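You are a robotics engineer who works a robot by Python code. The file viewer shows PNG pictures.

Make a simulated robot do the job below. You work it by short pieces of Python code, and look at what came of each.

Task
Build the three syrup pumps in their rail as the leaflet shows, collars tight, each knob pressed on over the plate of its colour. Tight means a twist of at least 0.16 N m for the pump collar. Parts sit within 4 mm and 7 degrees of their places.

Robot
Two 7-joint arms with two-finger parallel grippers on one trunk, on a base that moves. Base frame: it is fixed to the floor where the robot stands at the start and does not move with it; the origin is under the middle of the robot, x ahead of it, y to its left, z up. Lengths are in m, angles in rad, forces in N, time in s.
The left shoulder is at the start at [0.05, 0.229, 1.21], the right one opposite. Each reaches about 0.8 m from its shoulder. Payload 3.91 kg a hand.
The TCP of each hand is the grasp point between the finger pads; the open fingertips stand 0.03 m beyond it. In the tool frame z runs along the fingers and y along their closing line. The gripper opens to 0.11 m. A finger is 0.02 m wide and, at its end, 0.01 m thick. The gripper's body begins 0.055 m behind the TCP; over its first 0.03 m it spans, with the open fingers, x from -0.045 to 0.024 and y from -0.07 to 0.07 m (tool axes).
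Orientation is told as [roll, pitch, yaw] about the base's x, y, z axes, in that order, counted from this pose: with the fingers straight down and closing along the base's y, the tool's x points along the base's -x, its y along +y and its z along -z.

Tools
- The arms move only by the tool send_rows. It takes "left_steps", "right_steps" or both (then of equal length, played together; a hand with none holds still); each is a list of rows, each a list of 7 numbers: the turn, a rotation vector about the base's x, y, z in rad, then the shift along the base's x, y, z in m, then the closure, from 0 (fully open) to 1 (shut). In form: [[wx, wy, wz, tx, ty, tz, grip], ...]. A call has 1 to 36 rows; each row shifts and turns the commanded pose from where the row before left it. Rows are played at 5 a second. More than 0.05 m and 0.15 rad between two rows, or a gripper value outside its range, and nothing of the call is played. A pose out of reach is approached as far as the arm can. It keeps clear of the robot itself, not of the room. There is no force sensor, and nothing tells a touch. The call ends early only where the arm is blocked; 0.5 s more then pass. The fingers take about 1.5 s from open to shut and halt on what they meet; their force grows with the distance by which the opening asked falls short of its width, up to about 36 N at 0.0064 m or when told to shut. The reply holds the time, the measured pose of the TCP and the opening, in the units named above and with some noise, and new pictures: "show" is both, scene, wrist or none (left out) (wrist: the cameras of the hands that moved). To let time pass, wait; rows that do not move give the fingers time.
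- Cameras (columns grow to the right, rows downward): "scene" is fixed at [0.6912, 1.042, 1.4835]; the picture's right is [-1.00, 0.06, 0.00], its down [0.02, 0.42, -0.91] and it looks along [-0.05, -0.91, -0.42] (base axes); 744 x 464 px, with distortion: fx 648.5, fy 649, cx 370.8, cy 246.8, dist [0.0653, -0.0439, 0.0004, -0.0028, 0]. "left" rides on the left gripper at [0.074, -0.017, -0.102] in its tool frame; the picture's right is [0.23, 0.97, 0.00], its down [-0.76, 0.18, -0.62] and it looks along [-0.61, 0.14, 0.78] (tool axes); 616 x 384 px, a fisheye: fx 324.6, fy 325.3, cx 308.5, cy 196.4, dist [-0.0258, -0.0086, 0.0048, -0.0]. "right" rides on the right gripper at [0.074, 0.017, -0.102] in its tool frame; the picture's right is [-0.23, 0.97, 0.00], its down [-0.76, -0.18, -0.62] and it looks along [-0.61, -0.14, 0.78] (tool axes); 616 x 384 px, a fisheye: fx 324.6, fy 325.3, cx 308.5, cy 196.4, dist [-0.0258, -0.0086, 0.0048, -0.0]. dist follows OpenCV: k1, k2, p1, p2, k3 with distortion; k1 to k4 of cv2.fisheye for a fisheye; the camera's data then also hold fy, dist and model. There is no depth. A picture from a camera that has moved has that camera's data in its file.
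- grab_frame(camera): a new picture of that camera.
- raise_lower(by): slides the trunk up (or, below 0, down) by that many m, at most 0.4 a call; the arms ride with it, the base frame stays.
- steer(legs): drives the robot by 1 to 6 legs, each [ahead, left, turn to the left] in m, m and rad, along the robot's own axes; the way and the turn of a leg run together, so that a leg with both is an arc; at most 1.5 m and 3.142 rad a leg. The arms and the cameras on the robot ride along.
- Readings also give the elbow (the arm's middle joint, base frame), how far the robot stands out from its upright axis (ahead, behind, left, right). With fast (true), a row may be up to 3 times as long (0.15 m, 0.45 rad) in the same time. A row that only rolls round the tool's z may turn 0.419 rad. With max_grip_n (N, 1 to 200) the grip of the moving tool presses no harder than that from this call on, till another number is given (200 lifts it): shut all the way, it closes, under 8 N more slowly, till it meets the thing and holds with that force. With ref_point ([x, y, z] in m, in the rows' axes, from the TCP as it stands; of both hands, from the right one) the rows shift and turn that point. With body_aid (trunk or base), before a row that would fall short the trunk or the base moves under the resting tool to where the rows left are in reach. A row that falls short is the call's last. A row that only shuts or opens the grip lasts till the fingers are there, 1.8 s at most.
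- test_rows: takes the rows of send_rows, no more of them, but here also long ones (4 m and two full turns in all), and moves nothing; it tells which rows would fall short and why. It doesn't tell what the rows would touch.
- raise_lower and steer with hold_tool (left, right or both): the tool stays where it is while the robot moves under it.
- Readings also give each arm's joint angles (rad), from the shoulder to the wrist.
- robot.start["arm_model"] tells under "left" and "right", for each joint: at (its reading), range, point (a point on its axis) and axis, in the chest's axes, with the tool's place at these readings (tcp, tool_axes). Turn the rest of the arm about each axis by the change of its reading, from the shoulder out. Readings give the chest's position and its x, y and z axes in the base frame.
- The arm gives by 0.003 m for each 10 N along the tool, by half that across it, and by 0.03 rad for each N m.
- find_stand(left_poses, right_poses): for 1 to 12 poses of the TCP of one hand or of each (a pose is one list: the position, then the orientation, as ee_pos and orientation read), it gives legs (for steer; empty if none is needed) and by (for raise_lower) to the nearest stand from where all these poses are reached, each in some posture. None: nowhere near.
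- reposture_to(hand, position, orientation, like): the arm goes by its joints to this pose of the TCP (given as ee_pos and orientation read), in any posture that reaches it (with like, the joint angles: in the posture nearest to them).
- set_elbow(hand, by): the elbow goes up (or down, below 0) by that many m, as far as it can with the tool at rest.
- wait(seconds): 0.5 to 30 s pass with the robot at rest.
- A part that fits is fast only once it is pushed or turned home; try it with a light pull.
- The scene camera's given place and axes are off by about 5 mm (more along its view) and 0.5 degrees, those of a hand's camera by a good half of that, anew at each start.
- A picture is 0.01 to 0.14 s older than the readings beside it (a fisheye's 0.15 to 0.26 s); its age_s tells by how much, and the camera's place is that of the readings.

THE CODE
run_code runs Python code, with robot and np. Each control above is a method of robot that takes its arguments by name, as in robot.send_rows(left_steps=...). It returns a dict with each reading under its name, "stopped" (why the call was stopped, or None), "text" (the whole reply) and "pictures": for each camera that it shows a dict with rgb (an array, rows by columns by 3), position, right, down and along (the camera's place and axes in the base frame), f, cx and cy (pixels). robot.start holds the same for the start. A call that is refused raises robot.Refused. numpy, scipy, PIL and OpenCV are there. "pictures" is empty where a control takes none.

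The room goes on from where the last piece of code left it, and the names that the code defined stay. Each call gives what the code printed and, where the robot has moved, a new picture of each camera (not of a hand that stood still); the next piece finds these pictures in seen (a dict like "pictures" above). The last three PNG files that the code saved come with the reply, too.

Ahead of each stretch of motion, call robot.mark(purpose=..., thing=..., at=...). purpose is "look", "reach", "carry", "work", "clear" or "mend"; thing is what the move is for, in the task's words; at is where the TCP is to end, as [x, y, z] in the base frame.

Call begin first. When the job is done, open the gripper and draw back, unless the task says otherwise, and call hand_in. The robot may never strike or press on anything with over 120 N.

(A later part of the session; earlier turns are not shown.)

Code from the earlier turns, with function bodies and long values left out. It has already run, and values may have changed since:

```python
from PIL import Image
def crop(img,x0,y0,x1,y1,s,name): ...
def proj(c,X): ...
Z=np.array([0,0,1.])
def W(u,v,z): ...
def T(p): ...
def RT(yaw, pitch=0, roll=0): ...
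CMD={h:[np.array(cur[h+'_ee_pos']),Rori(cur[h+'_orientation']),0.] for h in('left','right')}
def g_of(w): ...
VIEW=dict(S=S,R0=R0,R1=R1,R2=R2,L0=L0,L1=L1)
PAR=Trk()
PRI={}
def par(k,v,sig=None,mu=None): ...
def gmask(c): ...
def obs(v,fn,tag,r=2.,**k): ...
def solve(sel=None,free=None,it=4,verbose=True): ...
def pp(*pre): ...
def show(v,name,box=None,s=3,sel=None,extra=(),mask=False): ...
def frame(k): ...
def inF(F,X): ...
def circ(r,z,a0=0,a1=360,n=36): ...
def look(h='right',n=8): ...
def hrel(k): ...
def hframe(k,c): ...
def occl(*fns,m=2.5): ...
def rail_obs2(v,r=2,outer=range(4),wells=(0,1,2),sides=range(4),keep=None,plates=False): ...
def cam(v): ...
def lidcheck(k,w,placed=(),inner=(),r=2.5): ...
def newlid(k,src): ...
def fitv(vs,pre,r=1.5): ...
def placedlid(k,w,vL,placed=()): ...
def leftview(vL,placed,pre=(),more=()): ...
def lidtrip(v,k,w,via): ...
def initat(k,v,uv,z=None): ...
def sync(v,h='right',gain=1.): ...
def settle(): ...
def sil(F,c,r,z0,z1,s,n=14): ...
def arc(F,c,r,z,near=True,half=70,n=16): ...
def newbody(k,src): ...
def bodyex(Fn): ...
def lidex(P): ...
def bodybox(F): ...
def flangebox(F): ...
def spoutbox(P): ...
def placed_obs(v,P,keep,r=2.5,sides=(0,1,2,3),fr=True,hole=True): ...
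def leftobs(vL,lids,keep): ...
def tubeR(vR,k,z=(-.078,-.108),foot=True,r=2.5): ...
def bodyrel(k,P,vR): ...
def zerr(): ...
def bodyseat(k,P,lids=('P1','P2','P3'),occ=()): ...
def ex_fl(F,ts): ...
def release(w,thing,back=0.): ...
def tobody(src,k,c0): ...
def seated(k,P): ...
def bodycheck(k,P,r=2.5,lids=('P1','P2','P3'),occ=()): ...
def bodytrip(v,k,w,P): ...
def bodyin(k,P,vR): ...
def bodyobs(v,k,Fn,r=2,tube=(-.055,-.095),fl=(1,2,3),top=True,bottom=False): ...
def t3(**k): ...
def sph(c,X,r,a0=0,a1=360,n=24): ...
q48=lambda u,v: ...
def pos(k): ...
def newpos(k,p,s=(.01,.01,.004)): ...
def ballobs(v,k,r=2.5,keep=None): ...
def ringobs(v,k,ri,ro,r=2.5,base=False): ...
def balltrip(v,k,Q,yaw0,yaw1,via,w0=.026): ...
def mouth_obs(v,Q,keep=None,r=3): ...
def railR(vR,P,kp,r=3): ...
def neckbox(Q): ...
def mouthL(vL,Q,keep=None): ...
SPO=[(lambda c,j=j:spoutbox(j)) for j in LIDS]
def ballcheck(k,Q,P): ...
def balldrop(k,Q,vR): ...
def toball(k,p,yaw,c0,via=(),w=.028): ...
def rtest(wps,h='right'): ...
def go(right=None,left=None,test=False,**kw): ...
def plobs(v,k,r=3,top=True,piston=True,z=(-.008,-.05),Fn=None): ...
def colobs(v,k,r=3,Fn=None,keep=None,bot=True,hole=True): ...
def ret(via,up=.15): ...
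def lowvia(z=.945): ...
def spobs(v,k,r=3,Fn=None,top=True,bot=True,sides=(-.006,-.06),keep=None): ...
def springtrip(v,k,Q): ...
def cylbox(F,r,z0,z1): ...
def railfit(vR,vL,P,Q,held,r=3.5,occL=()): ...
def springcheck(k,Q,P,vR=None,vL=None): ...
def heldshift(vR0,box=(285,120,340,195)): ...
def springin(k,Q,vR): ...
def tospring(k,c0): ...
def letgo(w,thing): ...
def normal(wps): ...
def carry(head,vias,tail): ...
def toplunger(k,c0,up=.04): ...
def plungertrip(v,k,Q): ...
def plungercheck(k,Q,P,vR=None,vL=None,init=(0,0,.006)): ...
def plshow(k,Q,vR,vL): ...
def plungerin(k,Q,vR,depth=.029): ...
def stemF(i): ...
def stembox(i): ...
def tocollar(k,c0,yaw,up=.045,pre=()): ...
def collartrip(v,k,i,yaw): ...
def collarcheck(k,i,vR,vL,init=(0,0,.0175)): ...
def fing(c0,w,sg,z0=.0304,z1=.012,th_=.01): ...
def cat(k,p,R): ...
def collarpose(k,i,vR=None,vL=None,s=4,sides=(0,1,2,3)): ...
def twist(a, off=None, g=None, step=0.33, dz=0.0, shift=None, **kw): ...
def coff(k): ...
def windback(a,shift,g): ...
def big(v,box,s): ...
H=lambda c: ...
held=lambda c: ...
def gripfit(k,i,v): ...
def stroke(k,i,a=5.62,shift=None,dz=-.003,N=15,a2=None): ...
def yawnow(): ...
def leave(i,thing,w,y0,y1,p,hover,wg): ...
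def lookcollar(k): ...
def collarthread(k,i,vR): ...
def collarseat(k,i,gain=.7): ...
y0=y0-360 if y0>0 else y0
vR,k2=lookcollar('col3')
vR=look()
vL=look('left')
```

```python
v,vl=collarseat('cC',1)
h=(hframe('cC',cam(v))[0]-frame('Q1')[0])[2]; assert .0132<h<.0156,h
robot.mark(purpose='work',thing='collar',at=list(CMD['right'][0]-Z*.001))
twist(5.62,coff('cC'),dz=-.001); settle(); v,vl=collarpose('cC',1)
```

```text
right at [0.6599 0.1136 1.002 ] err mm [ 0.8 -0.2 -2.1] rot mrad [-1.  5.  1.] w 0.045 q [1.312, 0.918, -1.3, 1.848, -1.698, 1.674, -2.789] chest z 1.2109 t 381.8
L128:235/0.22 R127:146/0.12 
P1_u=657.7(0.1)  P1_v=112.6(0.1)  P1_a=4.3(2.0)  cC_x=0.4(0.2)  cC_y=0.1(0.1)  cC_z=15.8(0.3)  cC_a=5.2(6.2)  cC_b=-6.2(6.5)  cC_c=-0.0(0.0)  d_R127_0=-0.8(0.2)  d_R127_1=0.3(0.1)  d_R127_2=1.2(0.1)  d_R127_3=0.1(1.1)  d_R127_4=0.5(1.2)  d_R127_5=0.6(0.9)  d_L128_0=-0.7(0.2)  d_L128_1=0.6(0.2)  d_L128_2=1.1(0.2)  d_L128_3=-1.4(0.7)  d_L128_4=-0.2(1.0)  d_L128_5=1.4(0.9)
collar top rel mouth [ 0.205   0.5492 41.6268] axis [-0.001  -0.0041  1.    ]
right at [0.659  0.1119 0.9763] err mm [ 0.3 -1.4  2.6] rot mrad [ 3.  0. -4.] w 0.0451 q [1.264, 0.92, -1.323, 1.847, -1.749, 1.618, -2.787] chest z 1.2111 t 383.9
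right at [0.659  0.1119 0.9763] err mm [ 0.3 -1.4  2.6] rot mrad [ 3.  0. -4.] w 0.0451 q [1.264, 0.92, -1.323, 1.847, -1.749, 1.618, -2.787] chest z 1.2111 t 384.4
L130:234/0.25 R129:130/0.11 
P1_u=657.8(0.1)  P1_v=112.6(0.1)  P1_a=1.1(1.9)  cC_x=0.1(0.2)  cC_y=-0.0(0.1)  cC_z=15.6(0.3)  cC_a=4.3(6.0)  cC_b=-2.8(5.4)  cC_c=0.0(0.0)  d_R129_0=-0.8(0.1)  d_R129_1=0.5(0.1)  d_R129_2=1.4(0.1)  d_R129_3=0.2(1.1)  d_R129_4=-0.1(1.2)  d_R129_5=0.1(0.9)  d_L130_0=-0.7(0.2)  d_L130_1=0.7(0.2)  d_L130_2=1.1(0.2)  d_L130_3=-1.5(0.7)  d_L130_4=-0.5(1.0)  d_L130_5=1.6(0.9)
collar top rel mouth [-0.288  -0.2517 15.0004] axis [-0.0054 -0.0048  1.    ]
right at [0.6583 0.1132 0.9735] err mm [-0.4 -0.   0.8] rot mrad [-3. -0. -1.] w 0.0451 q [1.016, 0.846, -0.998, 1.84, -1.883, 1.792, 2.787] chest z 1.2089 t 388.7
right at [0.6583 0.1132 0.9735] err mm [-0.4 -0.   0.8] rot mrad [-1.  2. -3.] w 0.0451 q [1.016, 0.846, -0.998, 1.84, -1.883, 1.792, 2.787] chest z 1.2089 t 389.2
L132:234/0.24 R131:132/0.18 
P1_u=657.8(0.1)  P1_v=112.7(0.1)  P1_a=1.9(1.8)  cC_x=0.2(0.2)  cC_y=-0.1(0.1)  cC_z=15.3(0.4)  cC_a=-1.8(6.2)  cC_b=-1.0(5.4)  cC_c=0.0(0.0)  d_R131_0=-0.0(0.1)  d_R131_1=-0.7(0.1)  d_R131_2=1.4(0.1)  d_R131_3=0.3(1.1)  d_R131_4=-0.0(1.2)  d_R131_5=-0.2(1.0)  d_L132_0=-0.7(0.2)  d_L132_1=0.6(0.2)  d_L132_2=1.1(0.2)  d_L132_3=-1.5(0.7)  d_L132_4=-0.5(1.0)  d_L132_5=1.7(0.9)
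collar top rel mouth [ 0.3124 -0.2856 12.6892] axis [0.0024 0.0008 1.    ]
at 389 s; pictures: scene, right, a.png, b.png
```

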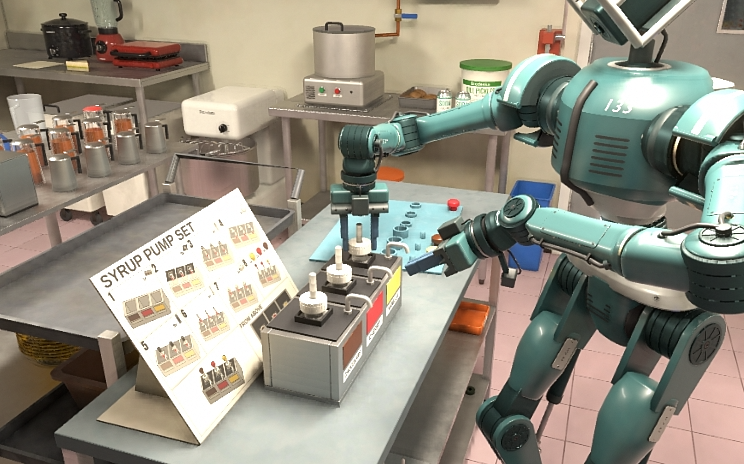

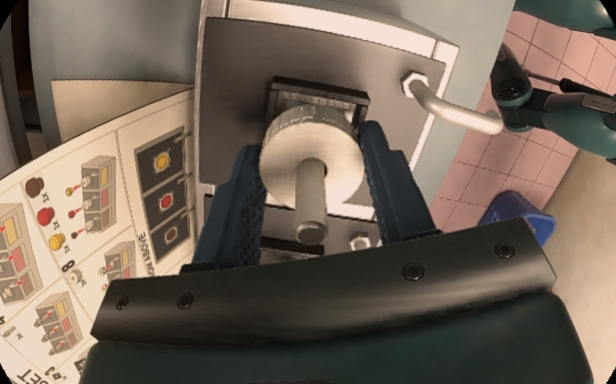

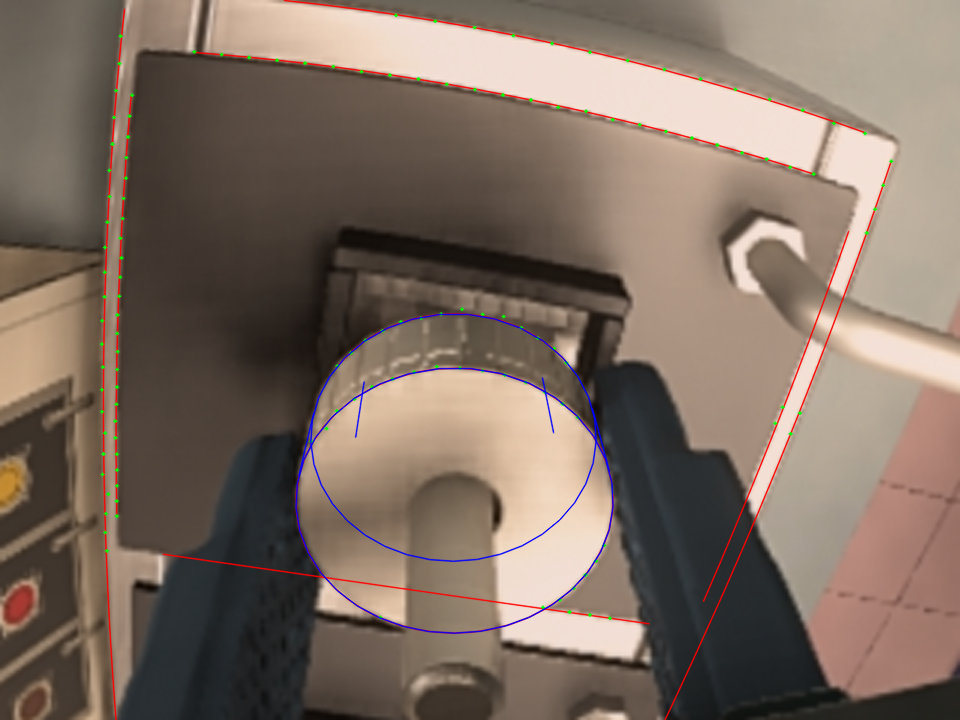

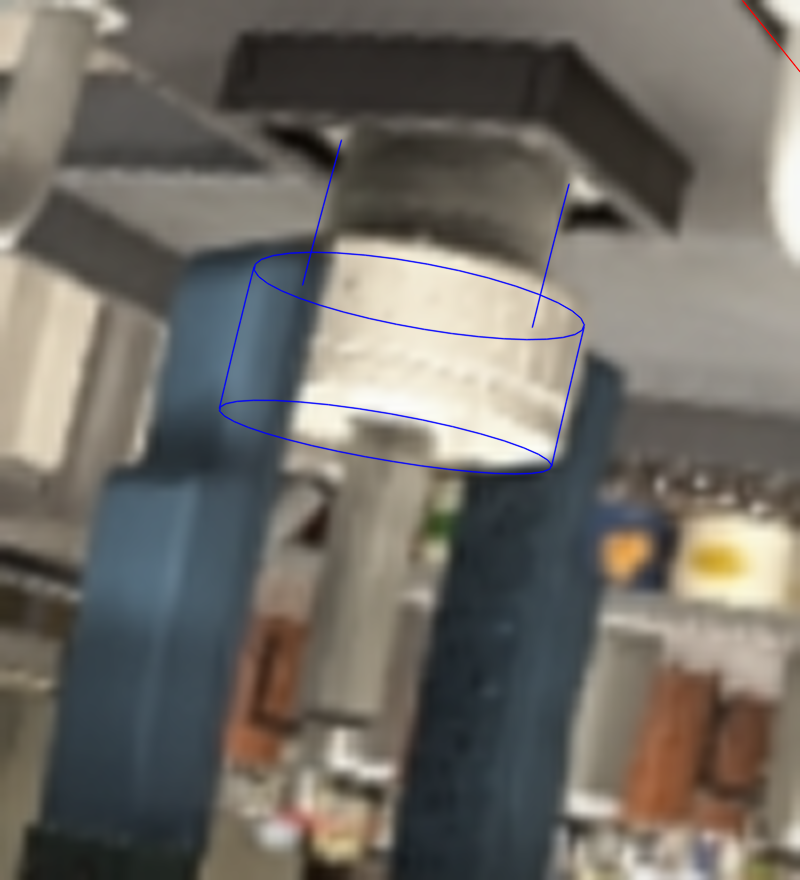

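```python
vG,v,vl=stroke('cC',1,shift=coff('cC')*.9+Z*.001)
assert abs(PAR['P1_a'])<.016
vG,v,vl=stroke('cC',1)
assert abs(PAR['P1_a'])<.016
vG,v,vl=stroke('cC',1,a2=4.55,dz=-.002)
```

```text
right at [0.6586 0.115  0.9691] err mm [-0.   1.7 -3.6] rot mrad [-1.  2. -3.] w 0.0552 q [1.012, 0.845, -1.002, 1.84, -1.888, 1.785, 2.787] chest z 1.2087 t 389.9
right at [0.6597 0.1123 0.9705] err mm [ 1.  -0.8 -3.2] rot mrad [4. 0. 2.] w 0.0552 q [1.262, 0.922, -1.333, 1.843, -1.751, 1.606, -2.794] chest z 1.2101 t 393.5
right at [0.6588 0.1143 0.9727] err mm [ 0.   1.2 -1. ] rot mrad [-0.  3. -4.] w 0.0438 q [1.264, 0.915, -1.333, 1.838, -1.749, 1.611, -2.789] chest z 1.2102 t 394.5
cC_x=0.7(0.2)  cC_y=-0.0(0.1)  cC_z=13.2(0.3)  cC_a=0.4(2.9)  cC_b=0.1(2.7)  cC_c=-0.0(0.0)
right at [0.6584 0.1127 0.9686] err mm [ 0.  -0.3 -2.1] rot mrad [ 2.  5. -6.] w 0.0438 q [1.012, 0.853, -1.005, 1.843, -1.881, 1.777, 2.791] chest z 1.2076 t 398.8
right at [0.6583 0.1129 0.9685] err mm [-0.  -0.1 -2.2] rot mrad [  1.   6. -11.] w 0.0438 q [1.014, 0.852, -1.007, 1.843, -1.883, 1.778, 2.794] chest z 1.2076 t 399.3
sank 0.0041999999999999815
L135:234/0.23 R134:129/0.17 
P1_u=657.9(0.1)  P1_v=112.2(0.1)  P1_a=1.2(1.9)  cC_x=0.8(0.2)  cC_y=0.1(0.1)  cC_z=13.0(0.4)  cC_a=-2.6(6.3)  cC_b=6.4(5.2)  cC_c=0.0(0.0)  d_R134_0=-0.0(0.1)  d_R134_1=-0.7(0.1)  d_R134_2=0.6(0.1)  d_R134_3=0.3(1.1)  d_R134_4=-0.1(1.2)  d_R134_5=-0.3(1.0)  d_L135_0=-0.7(0.2)  d_L135_1=0.6(0.2)  d_L135_2=1.1(0.2)  d_L135_3=-1.4(0.7)  d_L135_4=-0.4(1.0)  d_L135_5=1.4(0.9)
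collar top rel mouth [-0.2071 -0.9504 10.0788] axis [0.0035 0.0064 1.    ]
right at [0.6608 0.113  0.9695] err mm [ 2.4 -0.1 -1.2] rot mrad [ 2.  2. -3.] w 0.055 q [1.016, 0.852, -1.007, 1.84, -1.883, 1.778, 2.786] chest z 1.2076 t 399.8
right at [0.6583 0.1134 0.9674] err mm [-0.2  0.7 -3.8] rot mrad [ 4. -1. -2.] w 0.055 q [1.272, 0.923, -1.351, 1.847, -1.749, 1.595, -2.786] chest z 1.2087 t 403.4
right at [0.658  0.1134 0.9674] err mm [-0.5  0.8 -3.8] rot mrad [ 3.  1. -1.] w 0.0425 q [1.272, 0.923, -1.351, 1.847, -1.749, 1.595, -2.787] chest z 1.2087 t 404.5
cC_x=1.2(0.2)  cC_y=-0.0(0.1)  cC_z=12.9(0.3)  cC_a=0.1(2.9)  cC_b=0.8(2.7)  cC_c=-0.0(0.0)
right at [0.6572 0.1133 0.9659] err mm [-0.5  0.8 -2.3] rot mrad [  5.   4. -10.] w 0.0424 q [1.016, 0.86, -1.025, 1.845, -1.881, 1.759, 2.796] chest z 1.2088 t 408.7
right at [0.6572 0.1133 0.9659] err mm [-0.5  0.8 -2.3] rot mrad [  5.   4. -10.] w 0.0424 q [1.016, 0.859, -1.025, 1.845, -1.883, 1.759, 2.798] chest z 1.2088 t 409.2
sank 0.0015000000000000568
L138:234/0.24 R137:131/0.18 
P1_u=657.9(0.1)  P1_v=111.7(0.1)  P1_a=0.9(1.9)  cC_x=1.3(0.2)  cC_y=-0.0(0.1)  cC_z=12.6(0.4)  cC_a=-1.1(6.3)  cC_b=2.4(4.8)  cC_c=0.0(0.0)  d_R137_0=-0.1(0.1)  d_R137_1=-0.3(0.1)  d_R137_2=1.2(0.1)  d_R137_3=0.5(1.1)  d_R137_4=-0.1(1.2)  d_R137_5=-0.5(1.0)  d_L138_0=-0.7(0.2)  d_L138_1=0.7(0.2)  d_L138_2=1.1(0.2)  d_L138_3=-1.5(0.7)  d_L138_4=-0.4(1.0)  d_L138_5=1.6(0.9)
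collar top rel mouth [-0.3709 -1.7706  7.596 ] axis [ 0.0027 -0.0017  1.    ]
right at [0.6588 0.1123 0.9638] err mm [ 1.  -0.2 -4.4] rot mrad [ 2.  2. -2.] w 0.0553 q [1.016, 0.859, -1.026, 1.841, -1.883, 1.756, 2.789] chest z 1.2088 t 409.7
right at [0.6595 0.1121 0.9656] err mm [ 1.5  0.3 -3.1] rot mrad [ 0. -2. -5.] w 0.0553 q [1.262, 0.92, -1.351, 1.843, -1.758, 1.593, -2.784] chest z 1.2092 t 413.4
right at [0.6578 0.1121 0.965 ] err mm [-0.2  0.2 -3.7] rot mrad [ 3. -1. -4.] w 0.0439 q [1.262, 0.923, -1.349, 1.847, -1.756, 1.593, -2.786] chest z 1.2092 t 414.6
cC_x=1.1(0.2)  cC_y=-0.0(0.1)  cC_z=13.0(0.3)  cC_a=0.4(2.8)  cC_b=-0.3(2.6)  cC_c=-0.0(0.0)
right at [0.6566 0.1133 0.9644] err mm [-0.   2.4 -2.3] rot mrad [4. 3. 2.] w 0.0425 q [1.072, 0.881, -1.103, 1.852, -1.847, 1.716, 1.731] chest z 1.2089 t 418.2
right at [0.6566 0.1133 0.9643] err mm [-0.   2.4 -2.4] rot mrad [3. 3. 2.] w 0.0425 q [1.072, 0.881, -1.103, 1.852, -1.847, 1.716, 1.733] chest z 1.2089 t 418.7
sank 0.0006999999999999229
L141:234/0.23 R140:149/0.15 
P1_u=657.9(0.1)  P1_v=112.7(0.1)  P1_a=-7.3(2.5)  cC_x=2.3(0.1)  cC_y=-0.0(0.1)  cC_z=12.4(0.3)  cC_a=-0.5(6.7)  cC_b=44.8(5.6)  cC_c=0.0(0.0)  d_R140_0=0.1(0.1)  d_R140_1=-0.8(0.1)  d_R140_2=1.5(0.1)  d_R140_3=0.2(0.9)  d_R140_4=-0.2(1.1)  d_R140_5=0.9(0.8)  d_L141_0=-0.7(0.2)  d_L141_1=0.7(0.2)  d_L141_2=1.2(0.2)  d_L141_3=-2.0(0.7)  d_L141_4=-0.3(1.0)  d_L141_5=1.6(0.9)
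collar top rel mouth [ 0.6631 -0.8754  7.6053] axis [-0.0417  0.0001  0.9991]
at 419 s; pictures: scene, right, a.png, b.png, c.png
```

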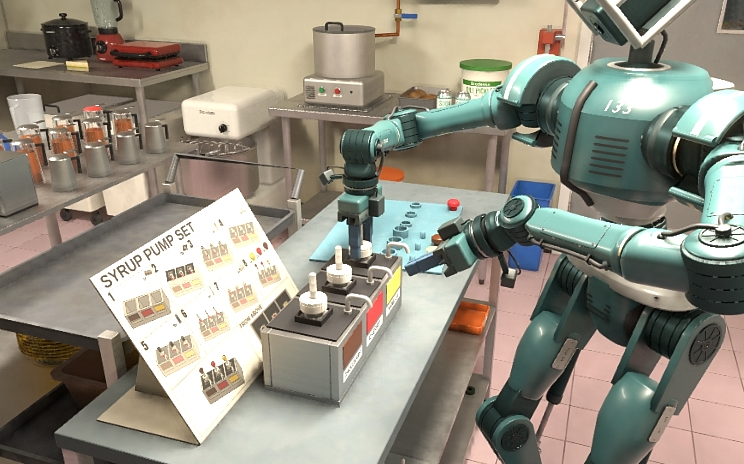

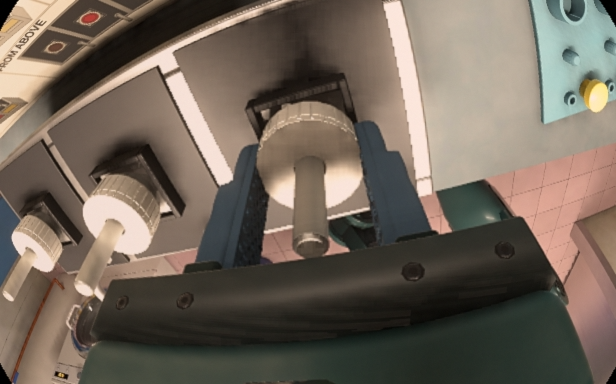

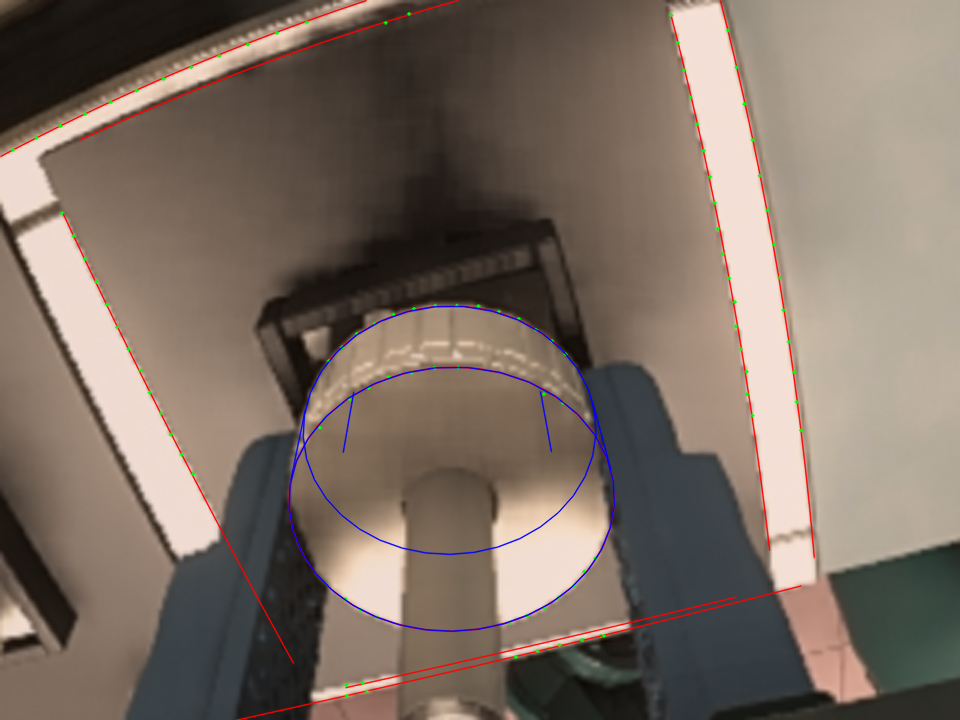

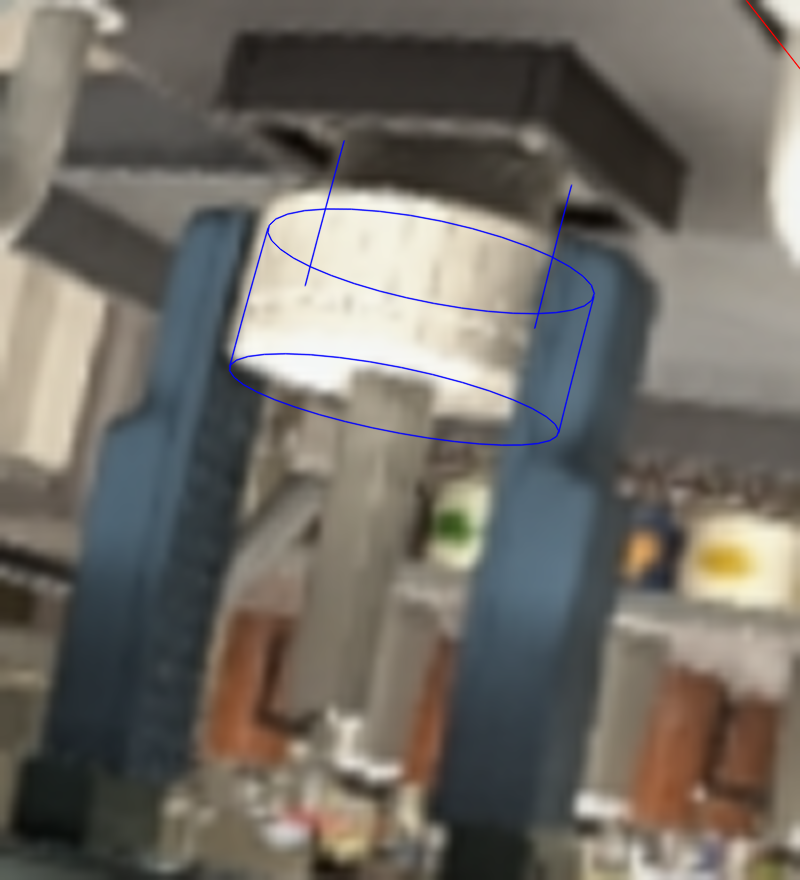

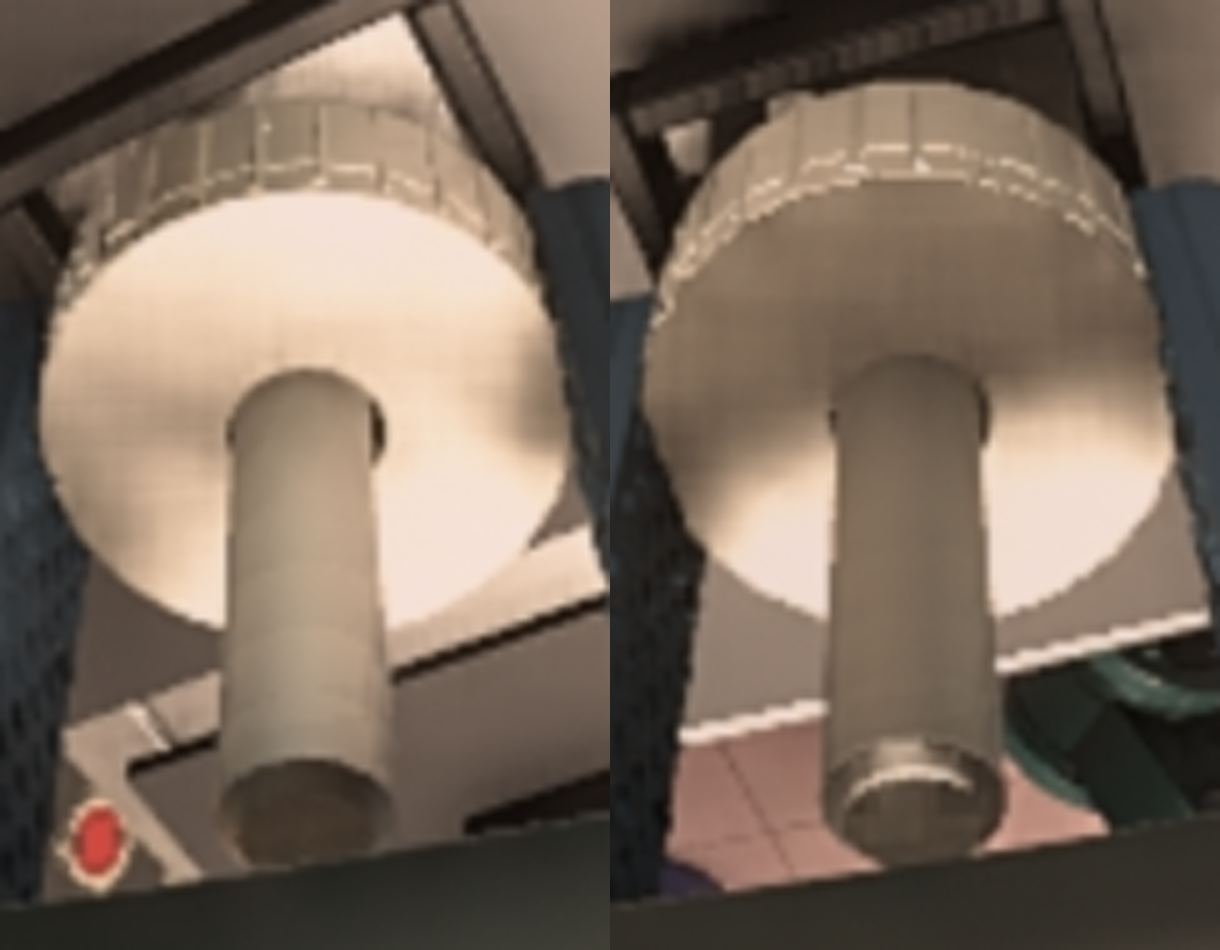

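```python
vA,vlA=v,vl
twist(.39,coff('cC'),step=.13); settle(); v=look(); vl=look('left')
Image.fromarray(np.hstack([big(x,(250,85,372,275),5) for x in(vA,v)])).save('c.png')
Image.fromarray(np.hstack([big(x,(125,35,205,125),8) for x in(vlA,vl)])).save('b.png')
kp=occl(lambda c:cylbox(frame('Q1'),.026,.008,-.02),lambda c:stembox(1),lambda c:stembox(2),lambda c:stembox(3),*SPO)
PRI['P1_a']=(PAR['P1_a'],.03)
for n in 'uv': PRI[f'P1_{n}']=(PAR[f'P1_{n}'],.002)
placed_obs(v,'P1',kp,4,hole=False,fr=False); rail_obs2(v,3,outer=(1,3,0),wells=(),keep=kp); fitv([v],['P1_u','P1_v','P1_a'],2); show(v,'a.png',(140,0,500,250),3)
```

```text
right at [0.6536 0.1156 0.9662] err mm [-3.3  3.9 -0.5] rot mrad [7. 8. 8.] w 0.0456 q [1.047, 0.871, -1.07, 1.852, -1.859, 1.73, 2.117] chest z 1.2094 t 420.0
right at [0.6535 0.1156 0.9661] err mm [-3.4  3.9 -0.6] rot mrad [9. 7. 8.] w 0.0451 q [1.047, 0.873, -1.07, 1.852, -1.861, 1.73, 2.117] chest z 1.2094 t 420.5
R142:141/0.15 
P1_u=657.7(0.1)  P1_v=112.4(0.1)  P1_a=-3.0(2.0)  d_R142_0=-0.8(0.1)  d_R142_1=-1.2(0.1)  d_R142_2=0.5(0.1)  d_R142_3=-0.4(1.1)  d_R142_4=-0.6(1.1)  d_R142_5=-0.1(0.7)
at 421 s; pictures: scene, right, c.png, b.png, a.png
```

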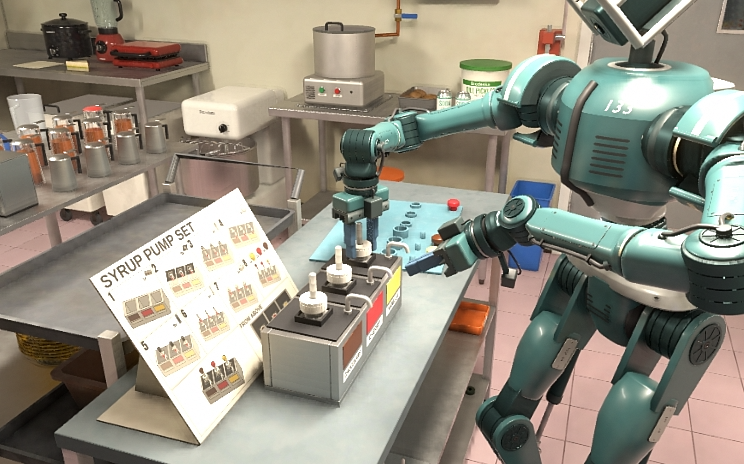

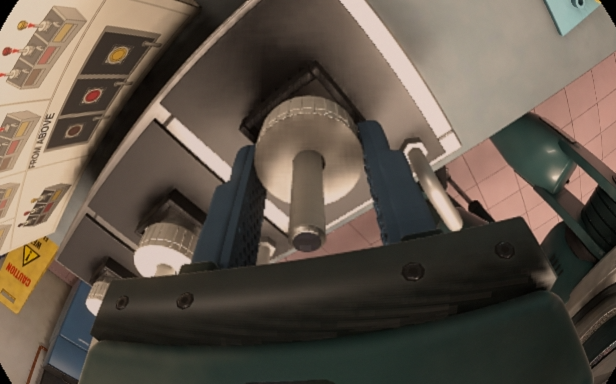

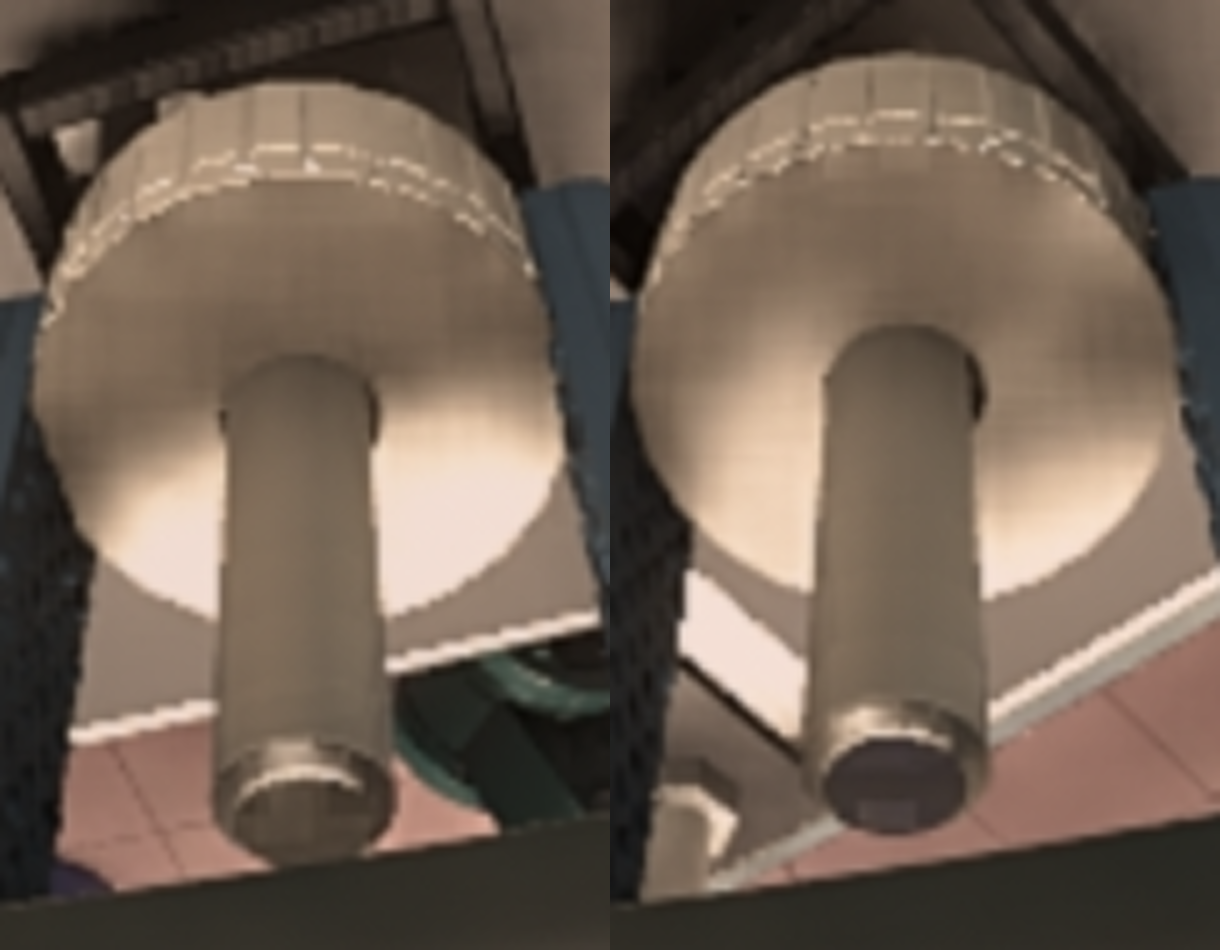

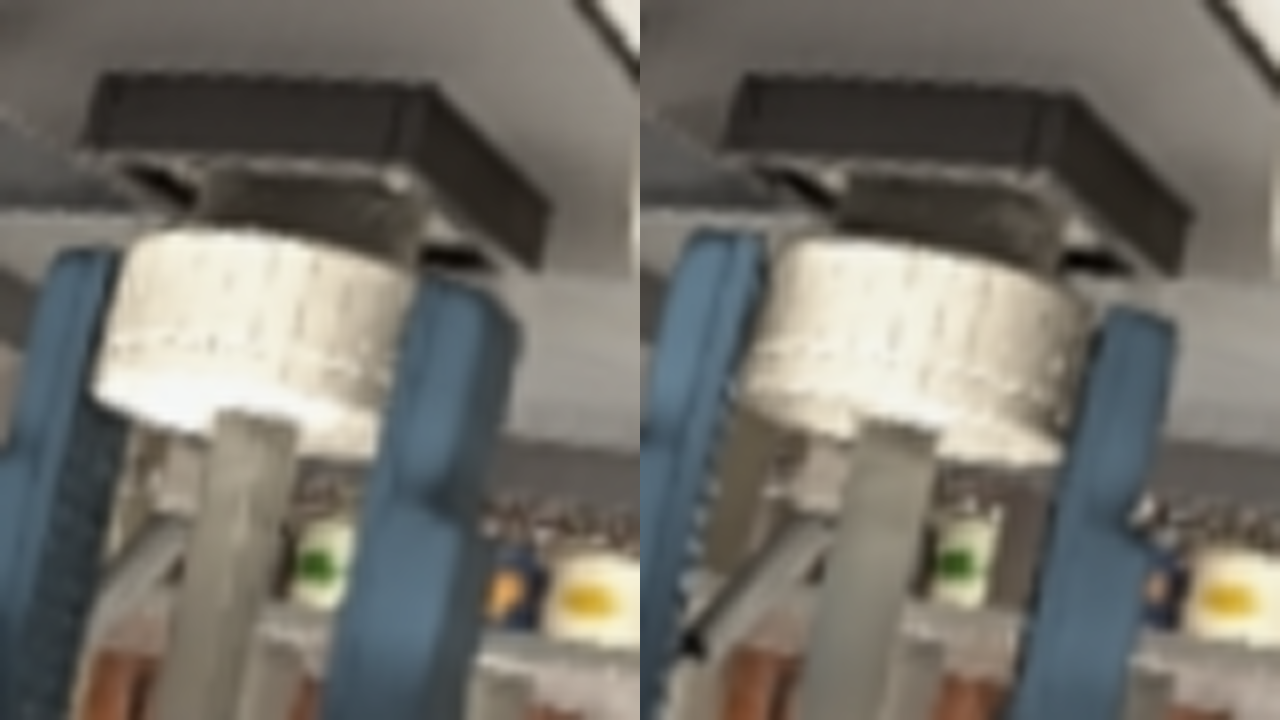

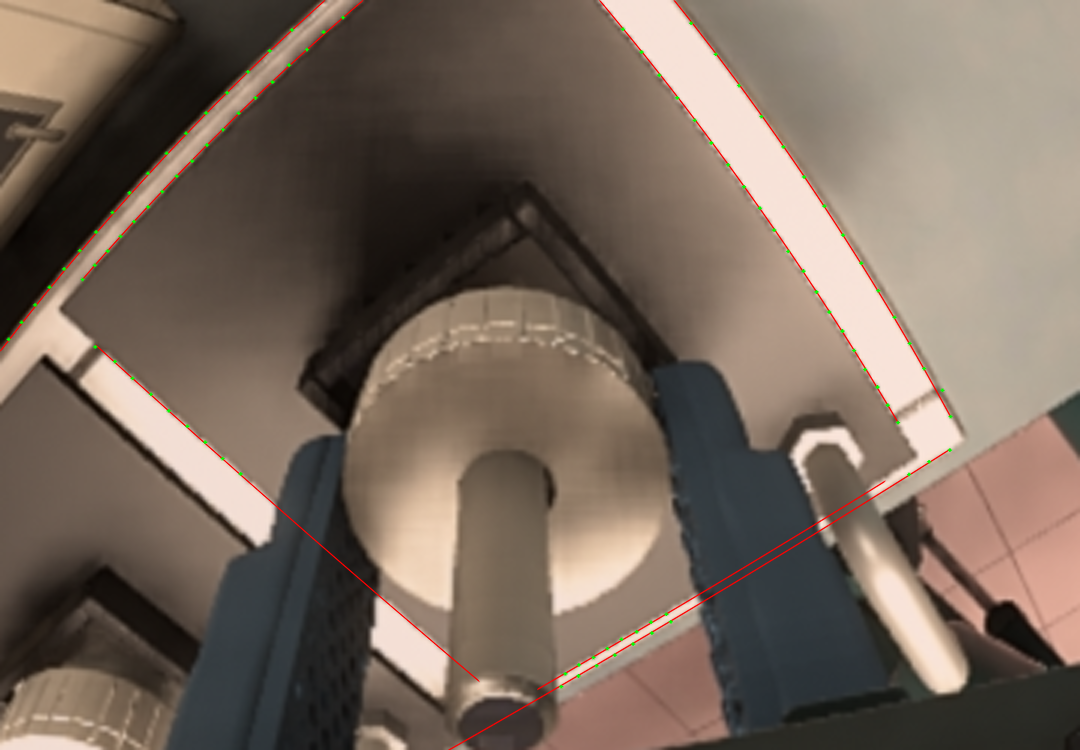

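```python
ims=[]
for vv in('R77','R81','R86','R104','R123'):
    q=proj(cam(vv),W(.608,-.539,.812)).astype(int).ravel(); x,y=q; ims.append(big(vv,(x-45,y-45,x+45,y+45),5)); c=cam(vv); d=c['position']-W(.608,-.539,.812); print(vv,T(d),np.degrees(np.arcsin(d[2]/np.linalg.norm(d))))
sc=look('scene'); q=proj(cam(sc),W(.608,-.539,.812)).astype(int).ravel(); x,y=q; ims.append(big(sc,(x-15,y-15,x+15,y+15),15))
Image.fromarray(np.vstack([np.hstack(ims[:3]),np.hstack(ims[3:])])).save('a.png')
out=[]
for vv in VIEW:
    if vv[0] in 'RL' and 'rgb' in VIEW[vv]:
        try: c=cam(vv)
        except Exception: continue
        for nm,p in(('y',W(.579,-.193,.812)),('b',W(.586,-.270,.812))):
            d=c['position']-p; q=proj(c,p).ravel()
            if np.linalg.norm(d)<.27 and 30<q[0]<586 and 30<q[1]<300 and (-d@c['along'])>0 and gmask(c)[int(q[1]),int(q[0])]==0: out.append((vv,nm,q.round(),round(np.linalg.norm(d),3),round(np.degrees(np.arcsin(d[2]/np.linalg.norm(d))))))
print(out)
```

```text
R77 [0.1154 0.1636 0.2057] 45.78624804468346
R81 [0.1237 0.0872 0.2062] 53.72679290169586
R86 [-0.0073  0.1985  0.1495] 36.96224900280992
R104 [0.0548 0.1412 0.1488] 44.49851348640737
R123 [0.0102 0.0616 0.151 ] 67.52177150428916
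[('R48', 'y', array([201., 157.]), np.float64(0.187), 54), ('R64', 'y', array([221.,  52.]), np.float64(0.211), 71), ('R68', 'b', array([219.,  54.]), np.float64(0.211), 70)]
at 421 s; pictures: a.png
```

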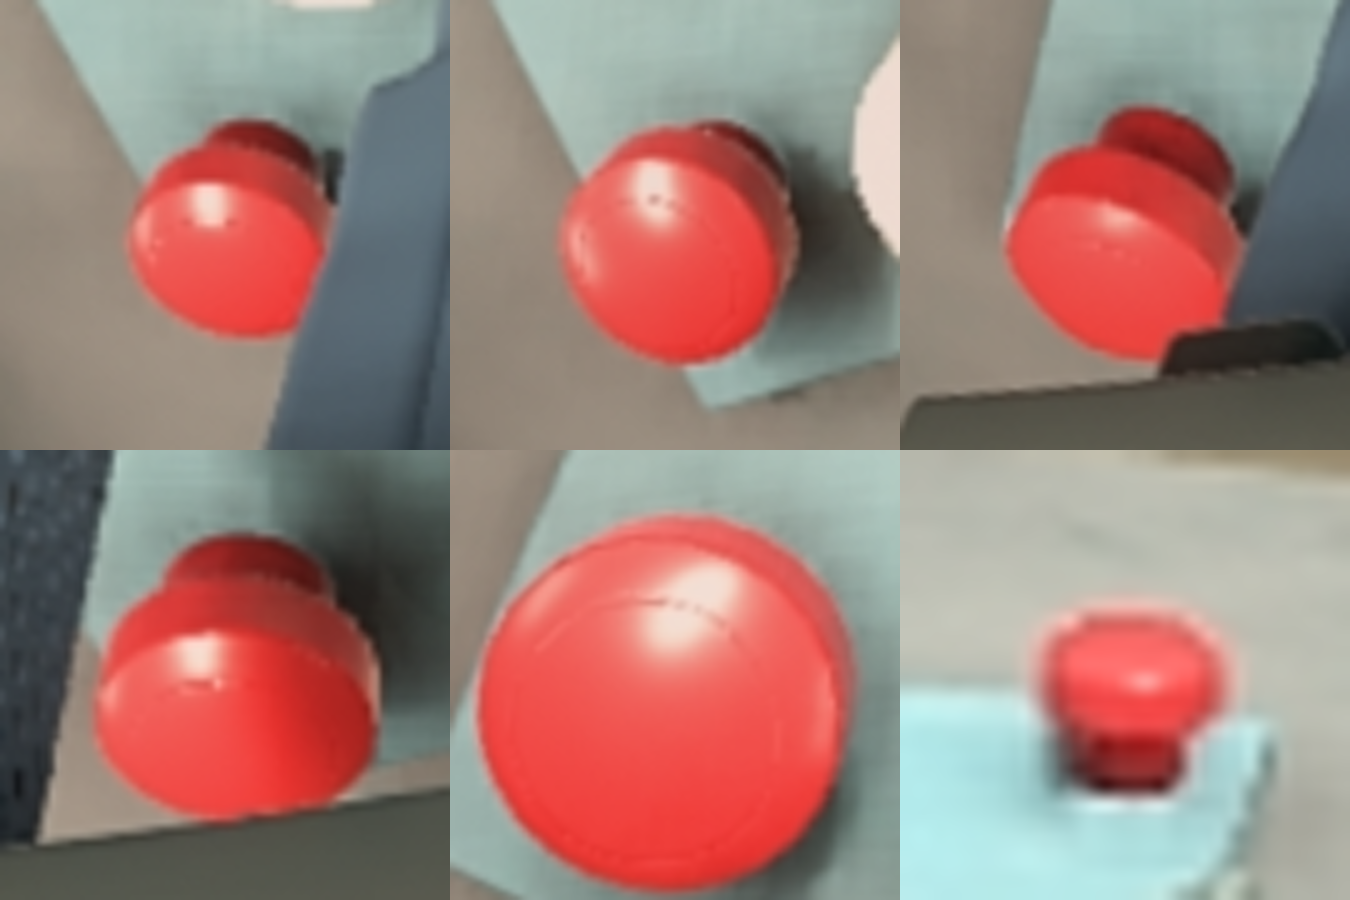

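```python
par('K_r',.019,.003);par('K_h',.011,.004);par('K_L',.028,.005);par('K_rs',.012,.003)
newpos('kr',(.608,-.539,.824),(.005,.005,.005))
def knobex(Fn): return [lambda c:inF(Fn(c),circ(PAR['K_r'],0)),lambda c:arc(Fn(c),c,PAR['K_r'],-PAR['K_h'],True,90),lambda c:arc(Fn(c),c,PAR['K_rs'],-PAR['K_L'],True,90)]
def kshow(k,vs,name='a.png',Fn=None):
    ims=[]
    for vv in vs:
        x,y=proj(cam(vv),pos(k)-Z*.01).astype(int).ravel(); ims.append(show(vv,None,(x-50,y-50,x+50,y+50),4,extra=knobex(lambda c:frame(k)),sel=lambda o:o['tag'].startswith(k)))
    Image.fromarray(np.hstack(ims)).save(name)
kshow('kr',('R77','R81','R86','R104','R123'))
```

```text
at 421 s; pictures: a.png
```

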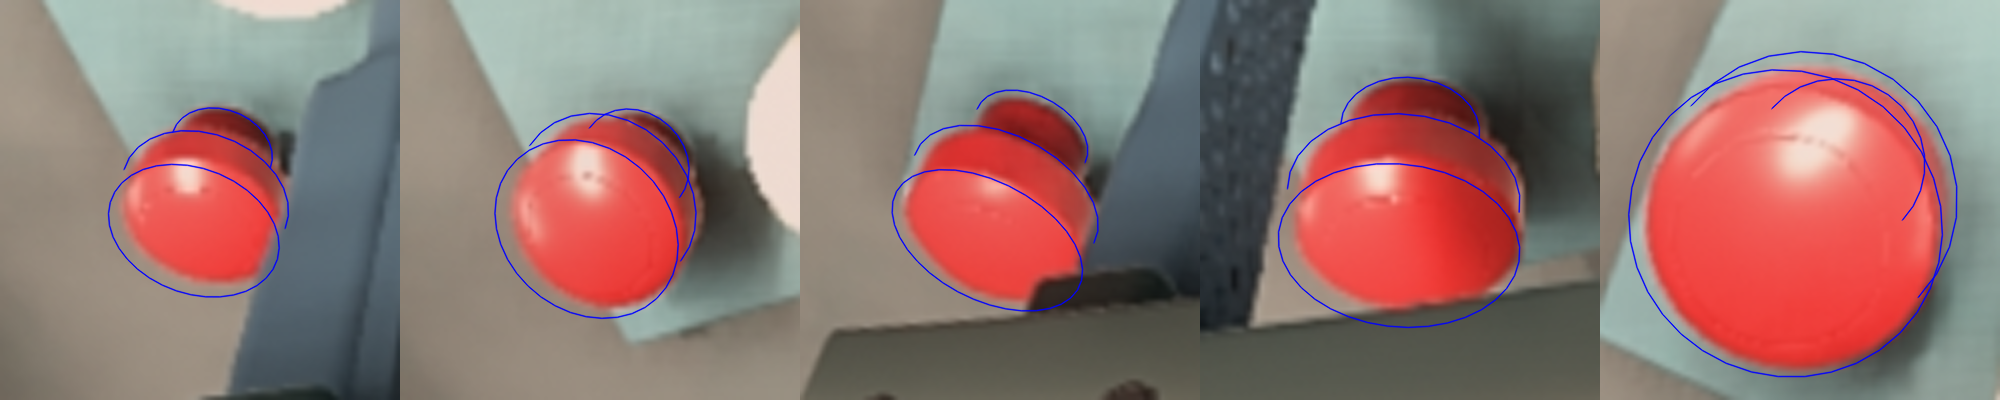

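```python
CH={'r':(.6,-.5,-.1),'y':(.45,.1,-.55),'b':(-.1,-.45,-.45)}
def knobobs(v,k,col,r=3,Fn=None,keep=None,shank=True,ch=None,hb=True):
    Fn=Fn or (lambda c:frame(k)); ch=CH[col] if ch is None else ch
    obs(v,lambda c:arc(Fn(c),c,PAR['K_r'],0,False,85,24),k+'_top',r,chan=ch,minc=4,keep=keep)
    head=lambda c:cylbox(Fn(c),PAR['K_r'],0,-PAR['K_h']); sh=lambda c:cylbox(Fn(c),PAR['K_rs'],-PAR['K_h'],-PAR['K_L'])
    kk=lambda f:(lambda c,X,q:f(c,X,q)&(keep(c,X,q) if keep else True))
    if hb: obs(v,lambda c:arc(Fn(c),c,PAR['K_r'],-PAR['K_h'],True,80,24),k+'_hb',r,chan=ch,minc=4,keep=kk(occl(sh,m=1.5)))
    if shank: obs(v,lambda c:arc(Fn(c),c,PAR['K_rs'],-PAR['K_L'],True,70,16),k+'_sb',r,chan=(-.1,-.45,-.45) if col!='y' else ch,minc=4,keep=kk(occl(head,m=1.5)))
par('K_r',.0178,.003); PAR['kr_u']=.609; PAR['kr_z']=.822; PAR['K_L']=.026
vs=['R77','R81','R86','R104','R123']
for r in(4,2.5):
    for vv in vs: knobobs(vv,'kr','r',r)
    s=lambda o:o['v'] in vs and o['tag'].startswith('kr'); solve(s,lambda x:x.startswith(('kr_','K_')+tuple('d_'+a+'_' for a in vs)))
pp('kr_','K_'); kshow('kr',vs)
```

```text
R104:28/0.09 R123:48/0.15 R77:18/0.06 R81:47/0.09 R86:20/0.12 
R104:29/0.12 R123:48/0.14 R77:17/0.05 R81:48/0.08 R86:20/0.05 
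K_r=17.9(0.1)  K_h=10.2(0.3)  K_L=25.8(0.4)  K_rs=11.5(0.2)  kr_u=608.9(0.5)  kr_v=-539.8(0.7)  kr_z=821.6(0.9)  kr_a=0.0(0.0)
at 421 s; pictures: a.png
```

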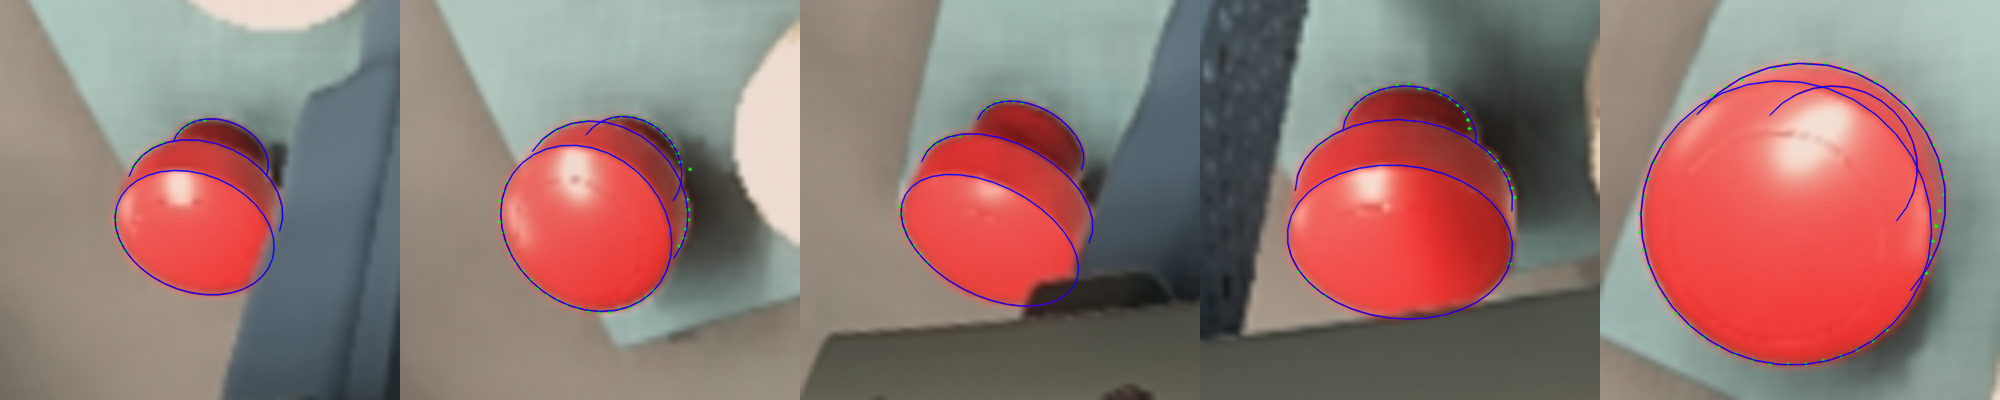

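```python
for n in('K_r','K_h','K_L','K_rs'): PRI[n]=(PAR[n],1e-4)
newpos('kb',(.586,-.270,.8212),(.005,.005,.001)); newpos('ky',(.579,-.193,.8212),(.005,.005,.001))
def toknob(k,col,c0,y0,thing,top=1.05,vias=(),wg=.05,yaw=-90):
    p=pos(k); robot.mark(purpose='reach',thing=thing,at=list(p+Z*.0165)); f=lambda t:RT(y0+(yaw-y0)*t)
    go(right=[(c0+Z*.025,f(.05),None,.015,.005),(np.r_[c0[:2],top],f(.25),None,.03,.02),*vias,(p+Z*.11,f(1),g_of(wg),.045,.035),(p+Z*.052,None,None,.02)]); settle()
    vR=look(); k2=k+'n'; newpos(k2,T(p),(.005,.005,.0005))
    for r in(7,3): knobobs(vR,k2,col,r,shank=False); fitv([vR],[k2+'_'],2)
    show(vR,'a.png',(220,30,400,200),5,extra=knobex(lambda c:frame(k2))); return vR,k2
y0=yawnow(); y0=y0-360 if y0>0 else y0; print(y0)
c0=release(.06,'collar')
vR,k2=toknob('kb','b',c0,y0,'brown knob'); vL=look('left'); crop(VIEW[vL]['rgb'],120,20,440,190,4,'b.png')
```

```text
-207.04115079462665
right at [0.6574 0.1118 0.9631] err mm [ 0.5  0.  -3.6] rot mrad [-2.  1. -3.] w 0.0606 q [1.047, 0.873, -1.072, 1.845, -1.864, 1.733, 2.121] chest z 1.2091 t 421.2
right at [ 0.5864 -0.2703  0.8703] err mm [ 0.4 -0.3 -2.9] rot mrad [ 2.  1. -8.] w 0.0503 q [0.881, 2.086, -1.833, 2.29, -1.962, 0.707, -0.447] chest z 1.2101 t 425.3
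right at [ 0.5863 -0.2701  0.8707] err mm [ 0.3 -0.1 -2.5] rot mrad [  2.  -1. -10.] w 0.0503 q [0.881, 2.086, -1.833, 2.29, -1.962, 0.707, -0.447] chest z 1.2101 t 425.8
R145:44/0.12 
d_R145_0=-0.0(0.8)  d_R145_1=-0.0(0.8)  d_R145_2=0.1(0.5)  d_R145_3=-0.0(1.2)  d_R145_4=0.0(1.2)  d_R145_5=0.0(1.2)  kbn_u=586.2(0.8)  kbn_v=-269.6(0.8)  kbn_z=821.2(0.4)  kbn_a=-0.0(0.0)
R145:44/0.11 
d_R145_0=-0.0(0.8)  d_R145_1=-0.0(0.8)  d_R145_2=0.1(0.5)  d_R145_3=-0.0(1.2)  d_R145_4=0.0(1.2)  d_R145_5=0.0(1.2)  kbn_u=586.2(0.8)  kbn_v=-269.6(0.8)  kbn_z=821.2(0.4)  kbn_a=0.0(0.0)
at 426 s; pictures: scene, right, a.png, b.png
```

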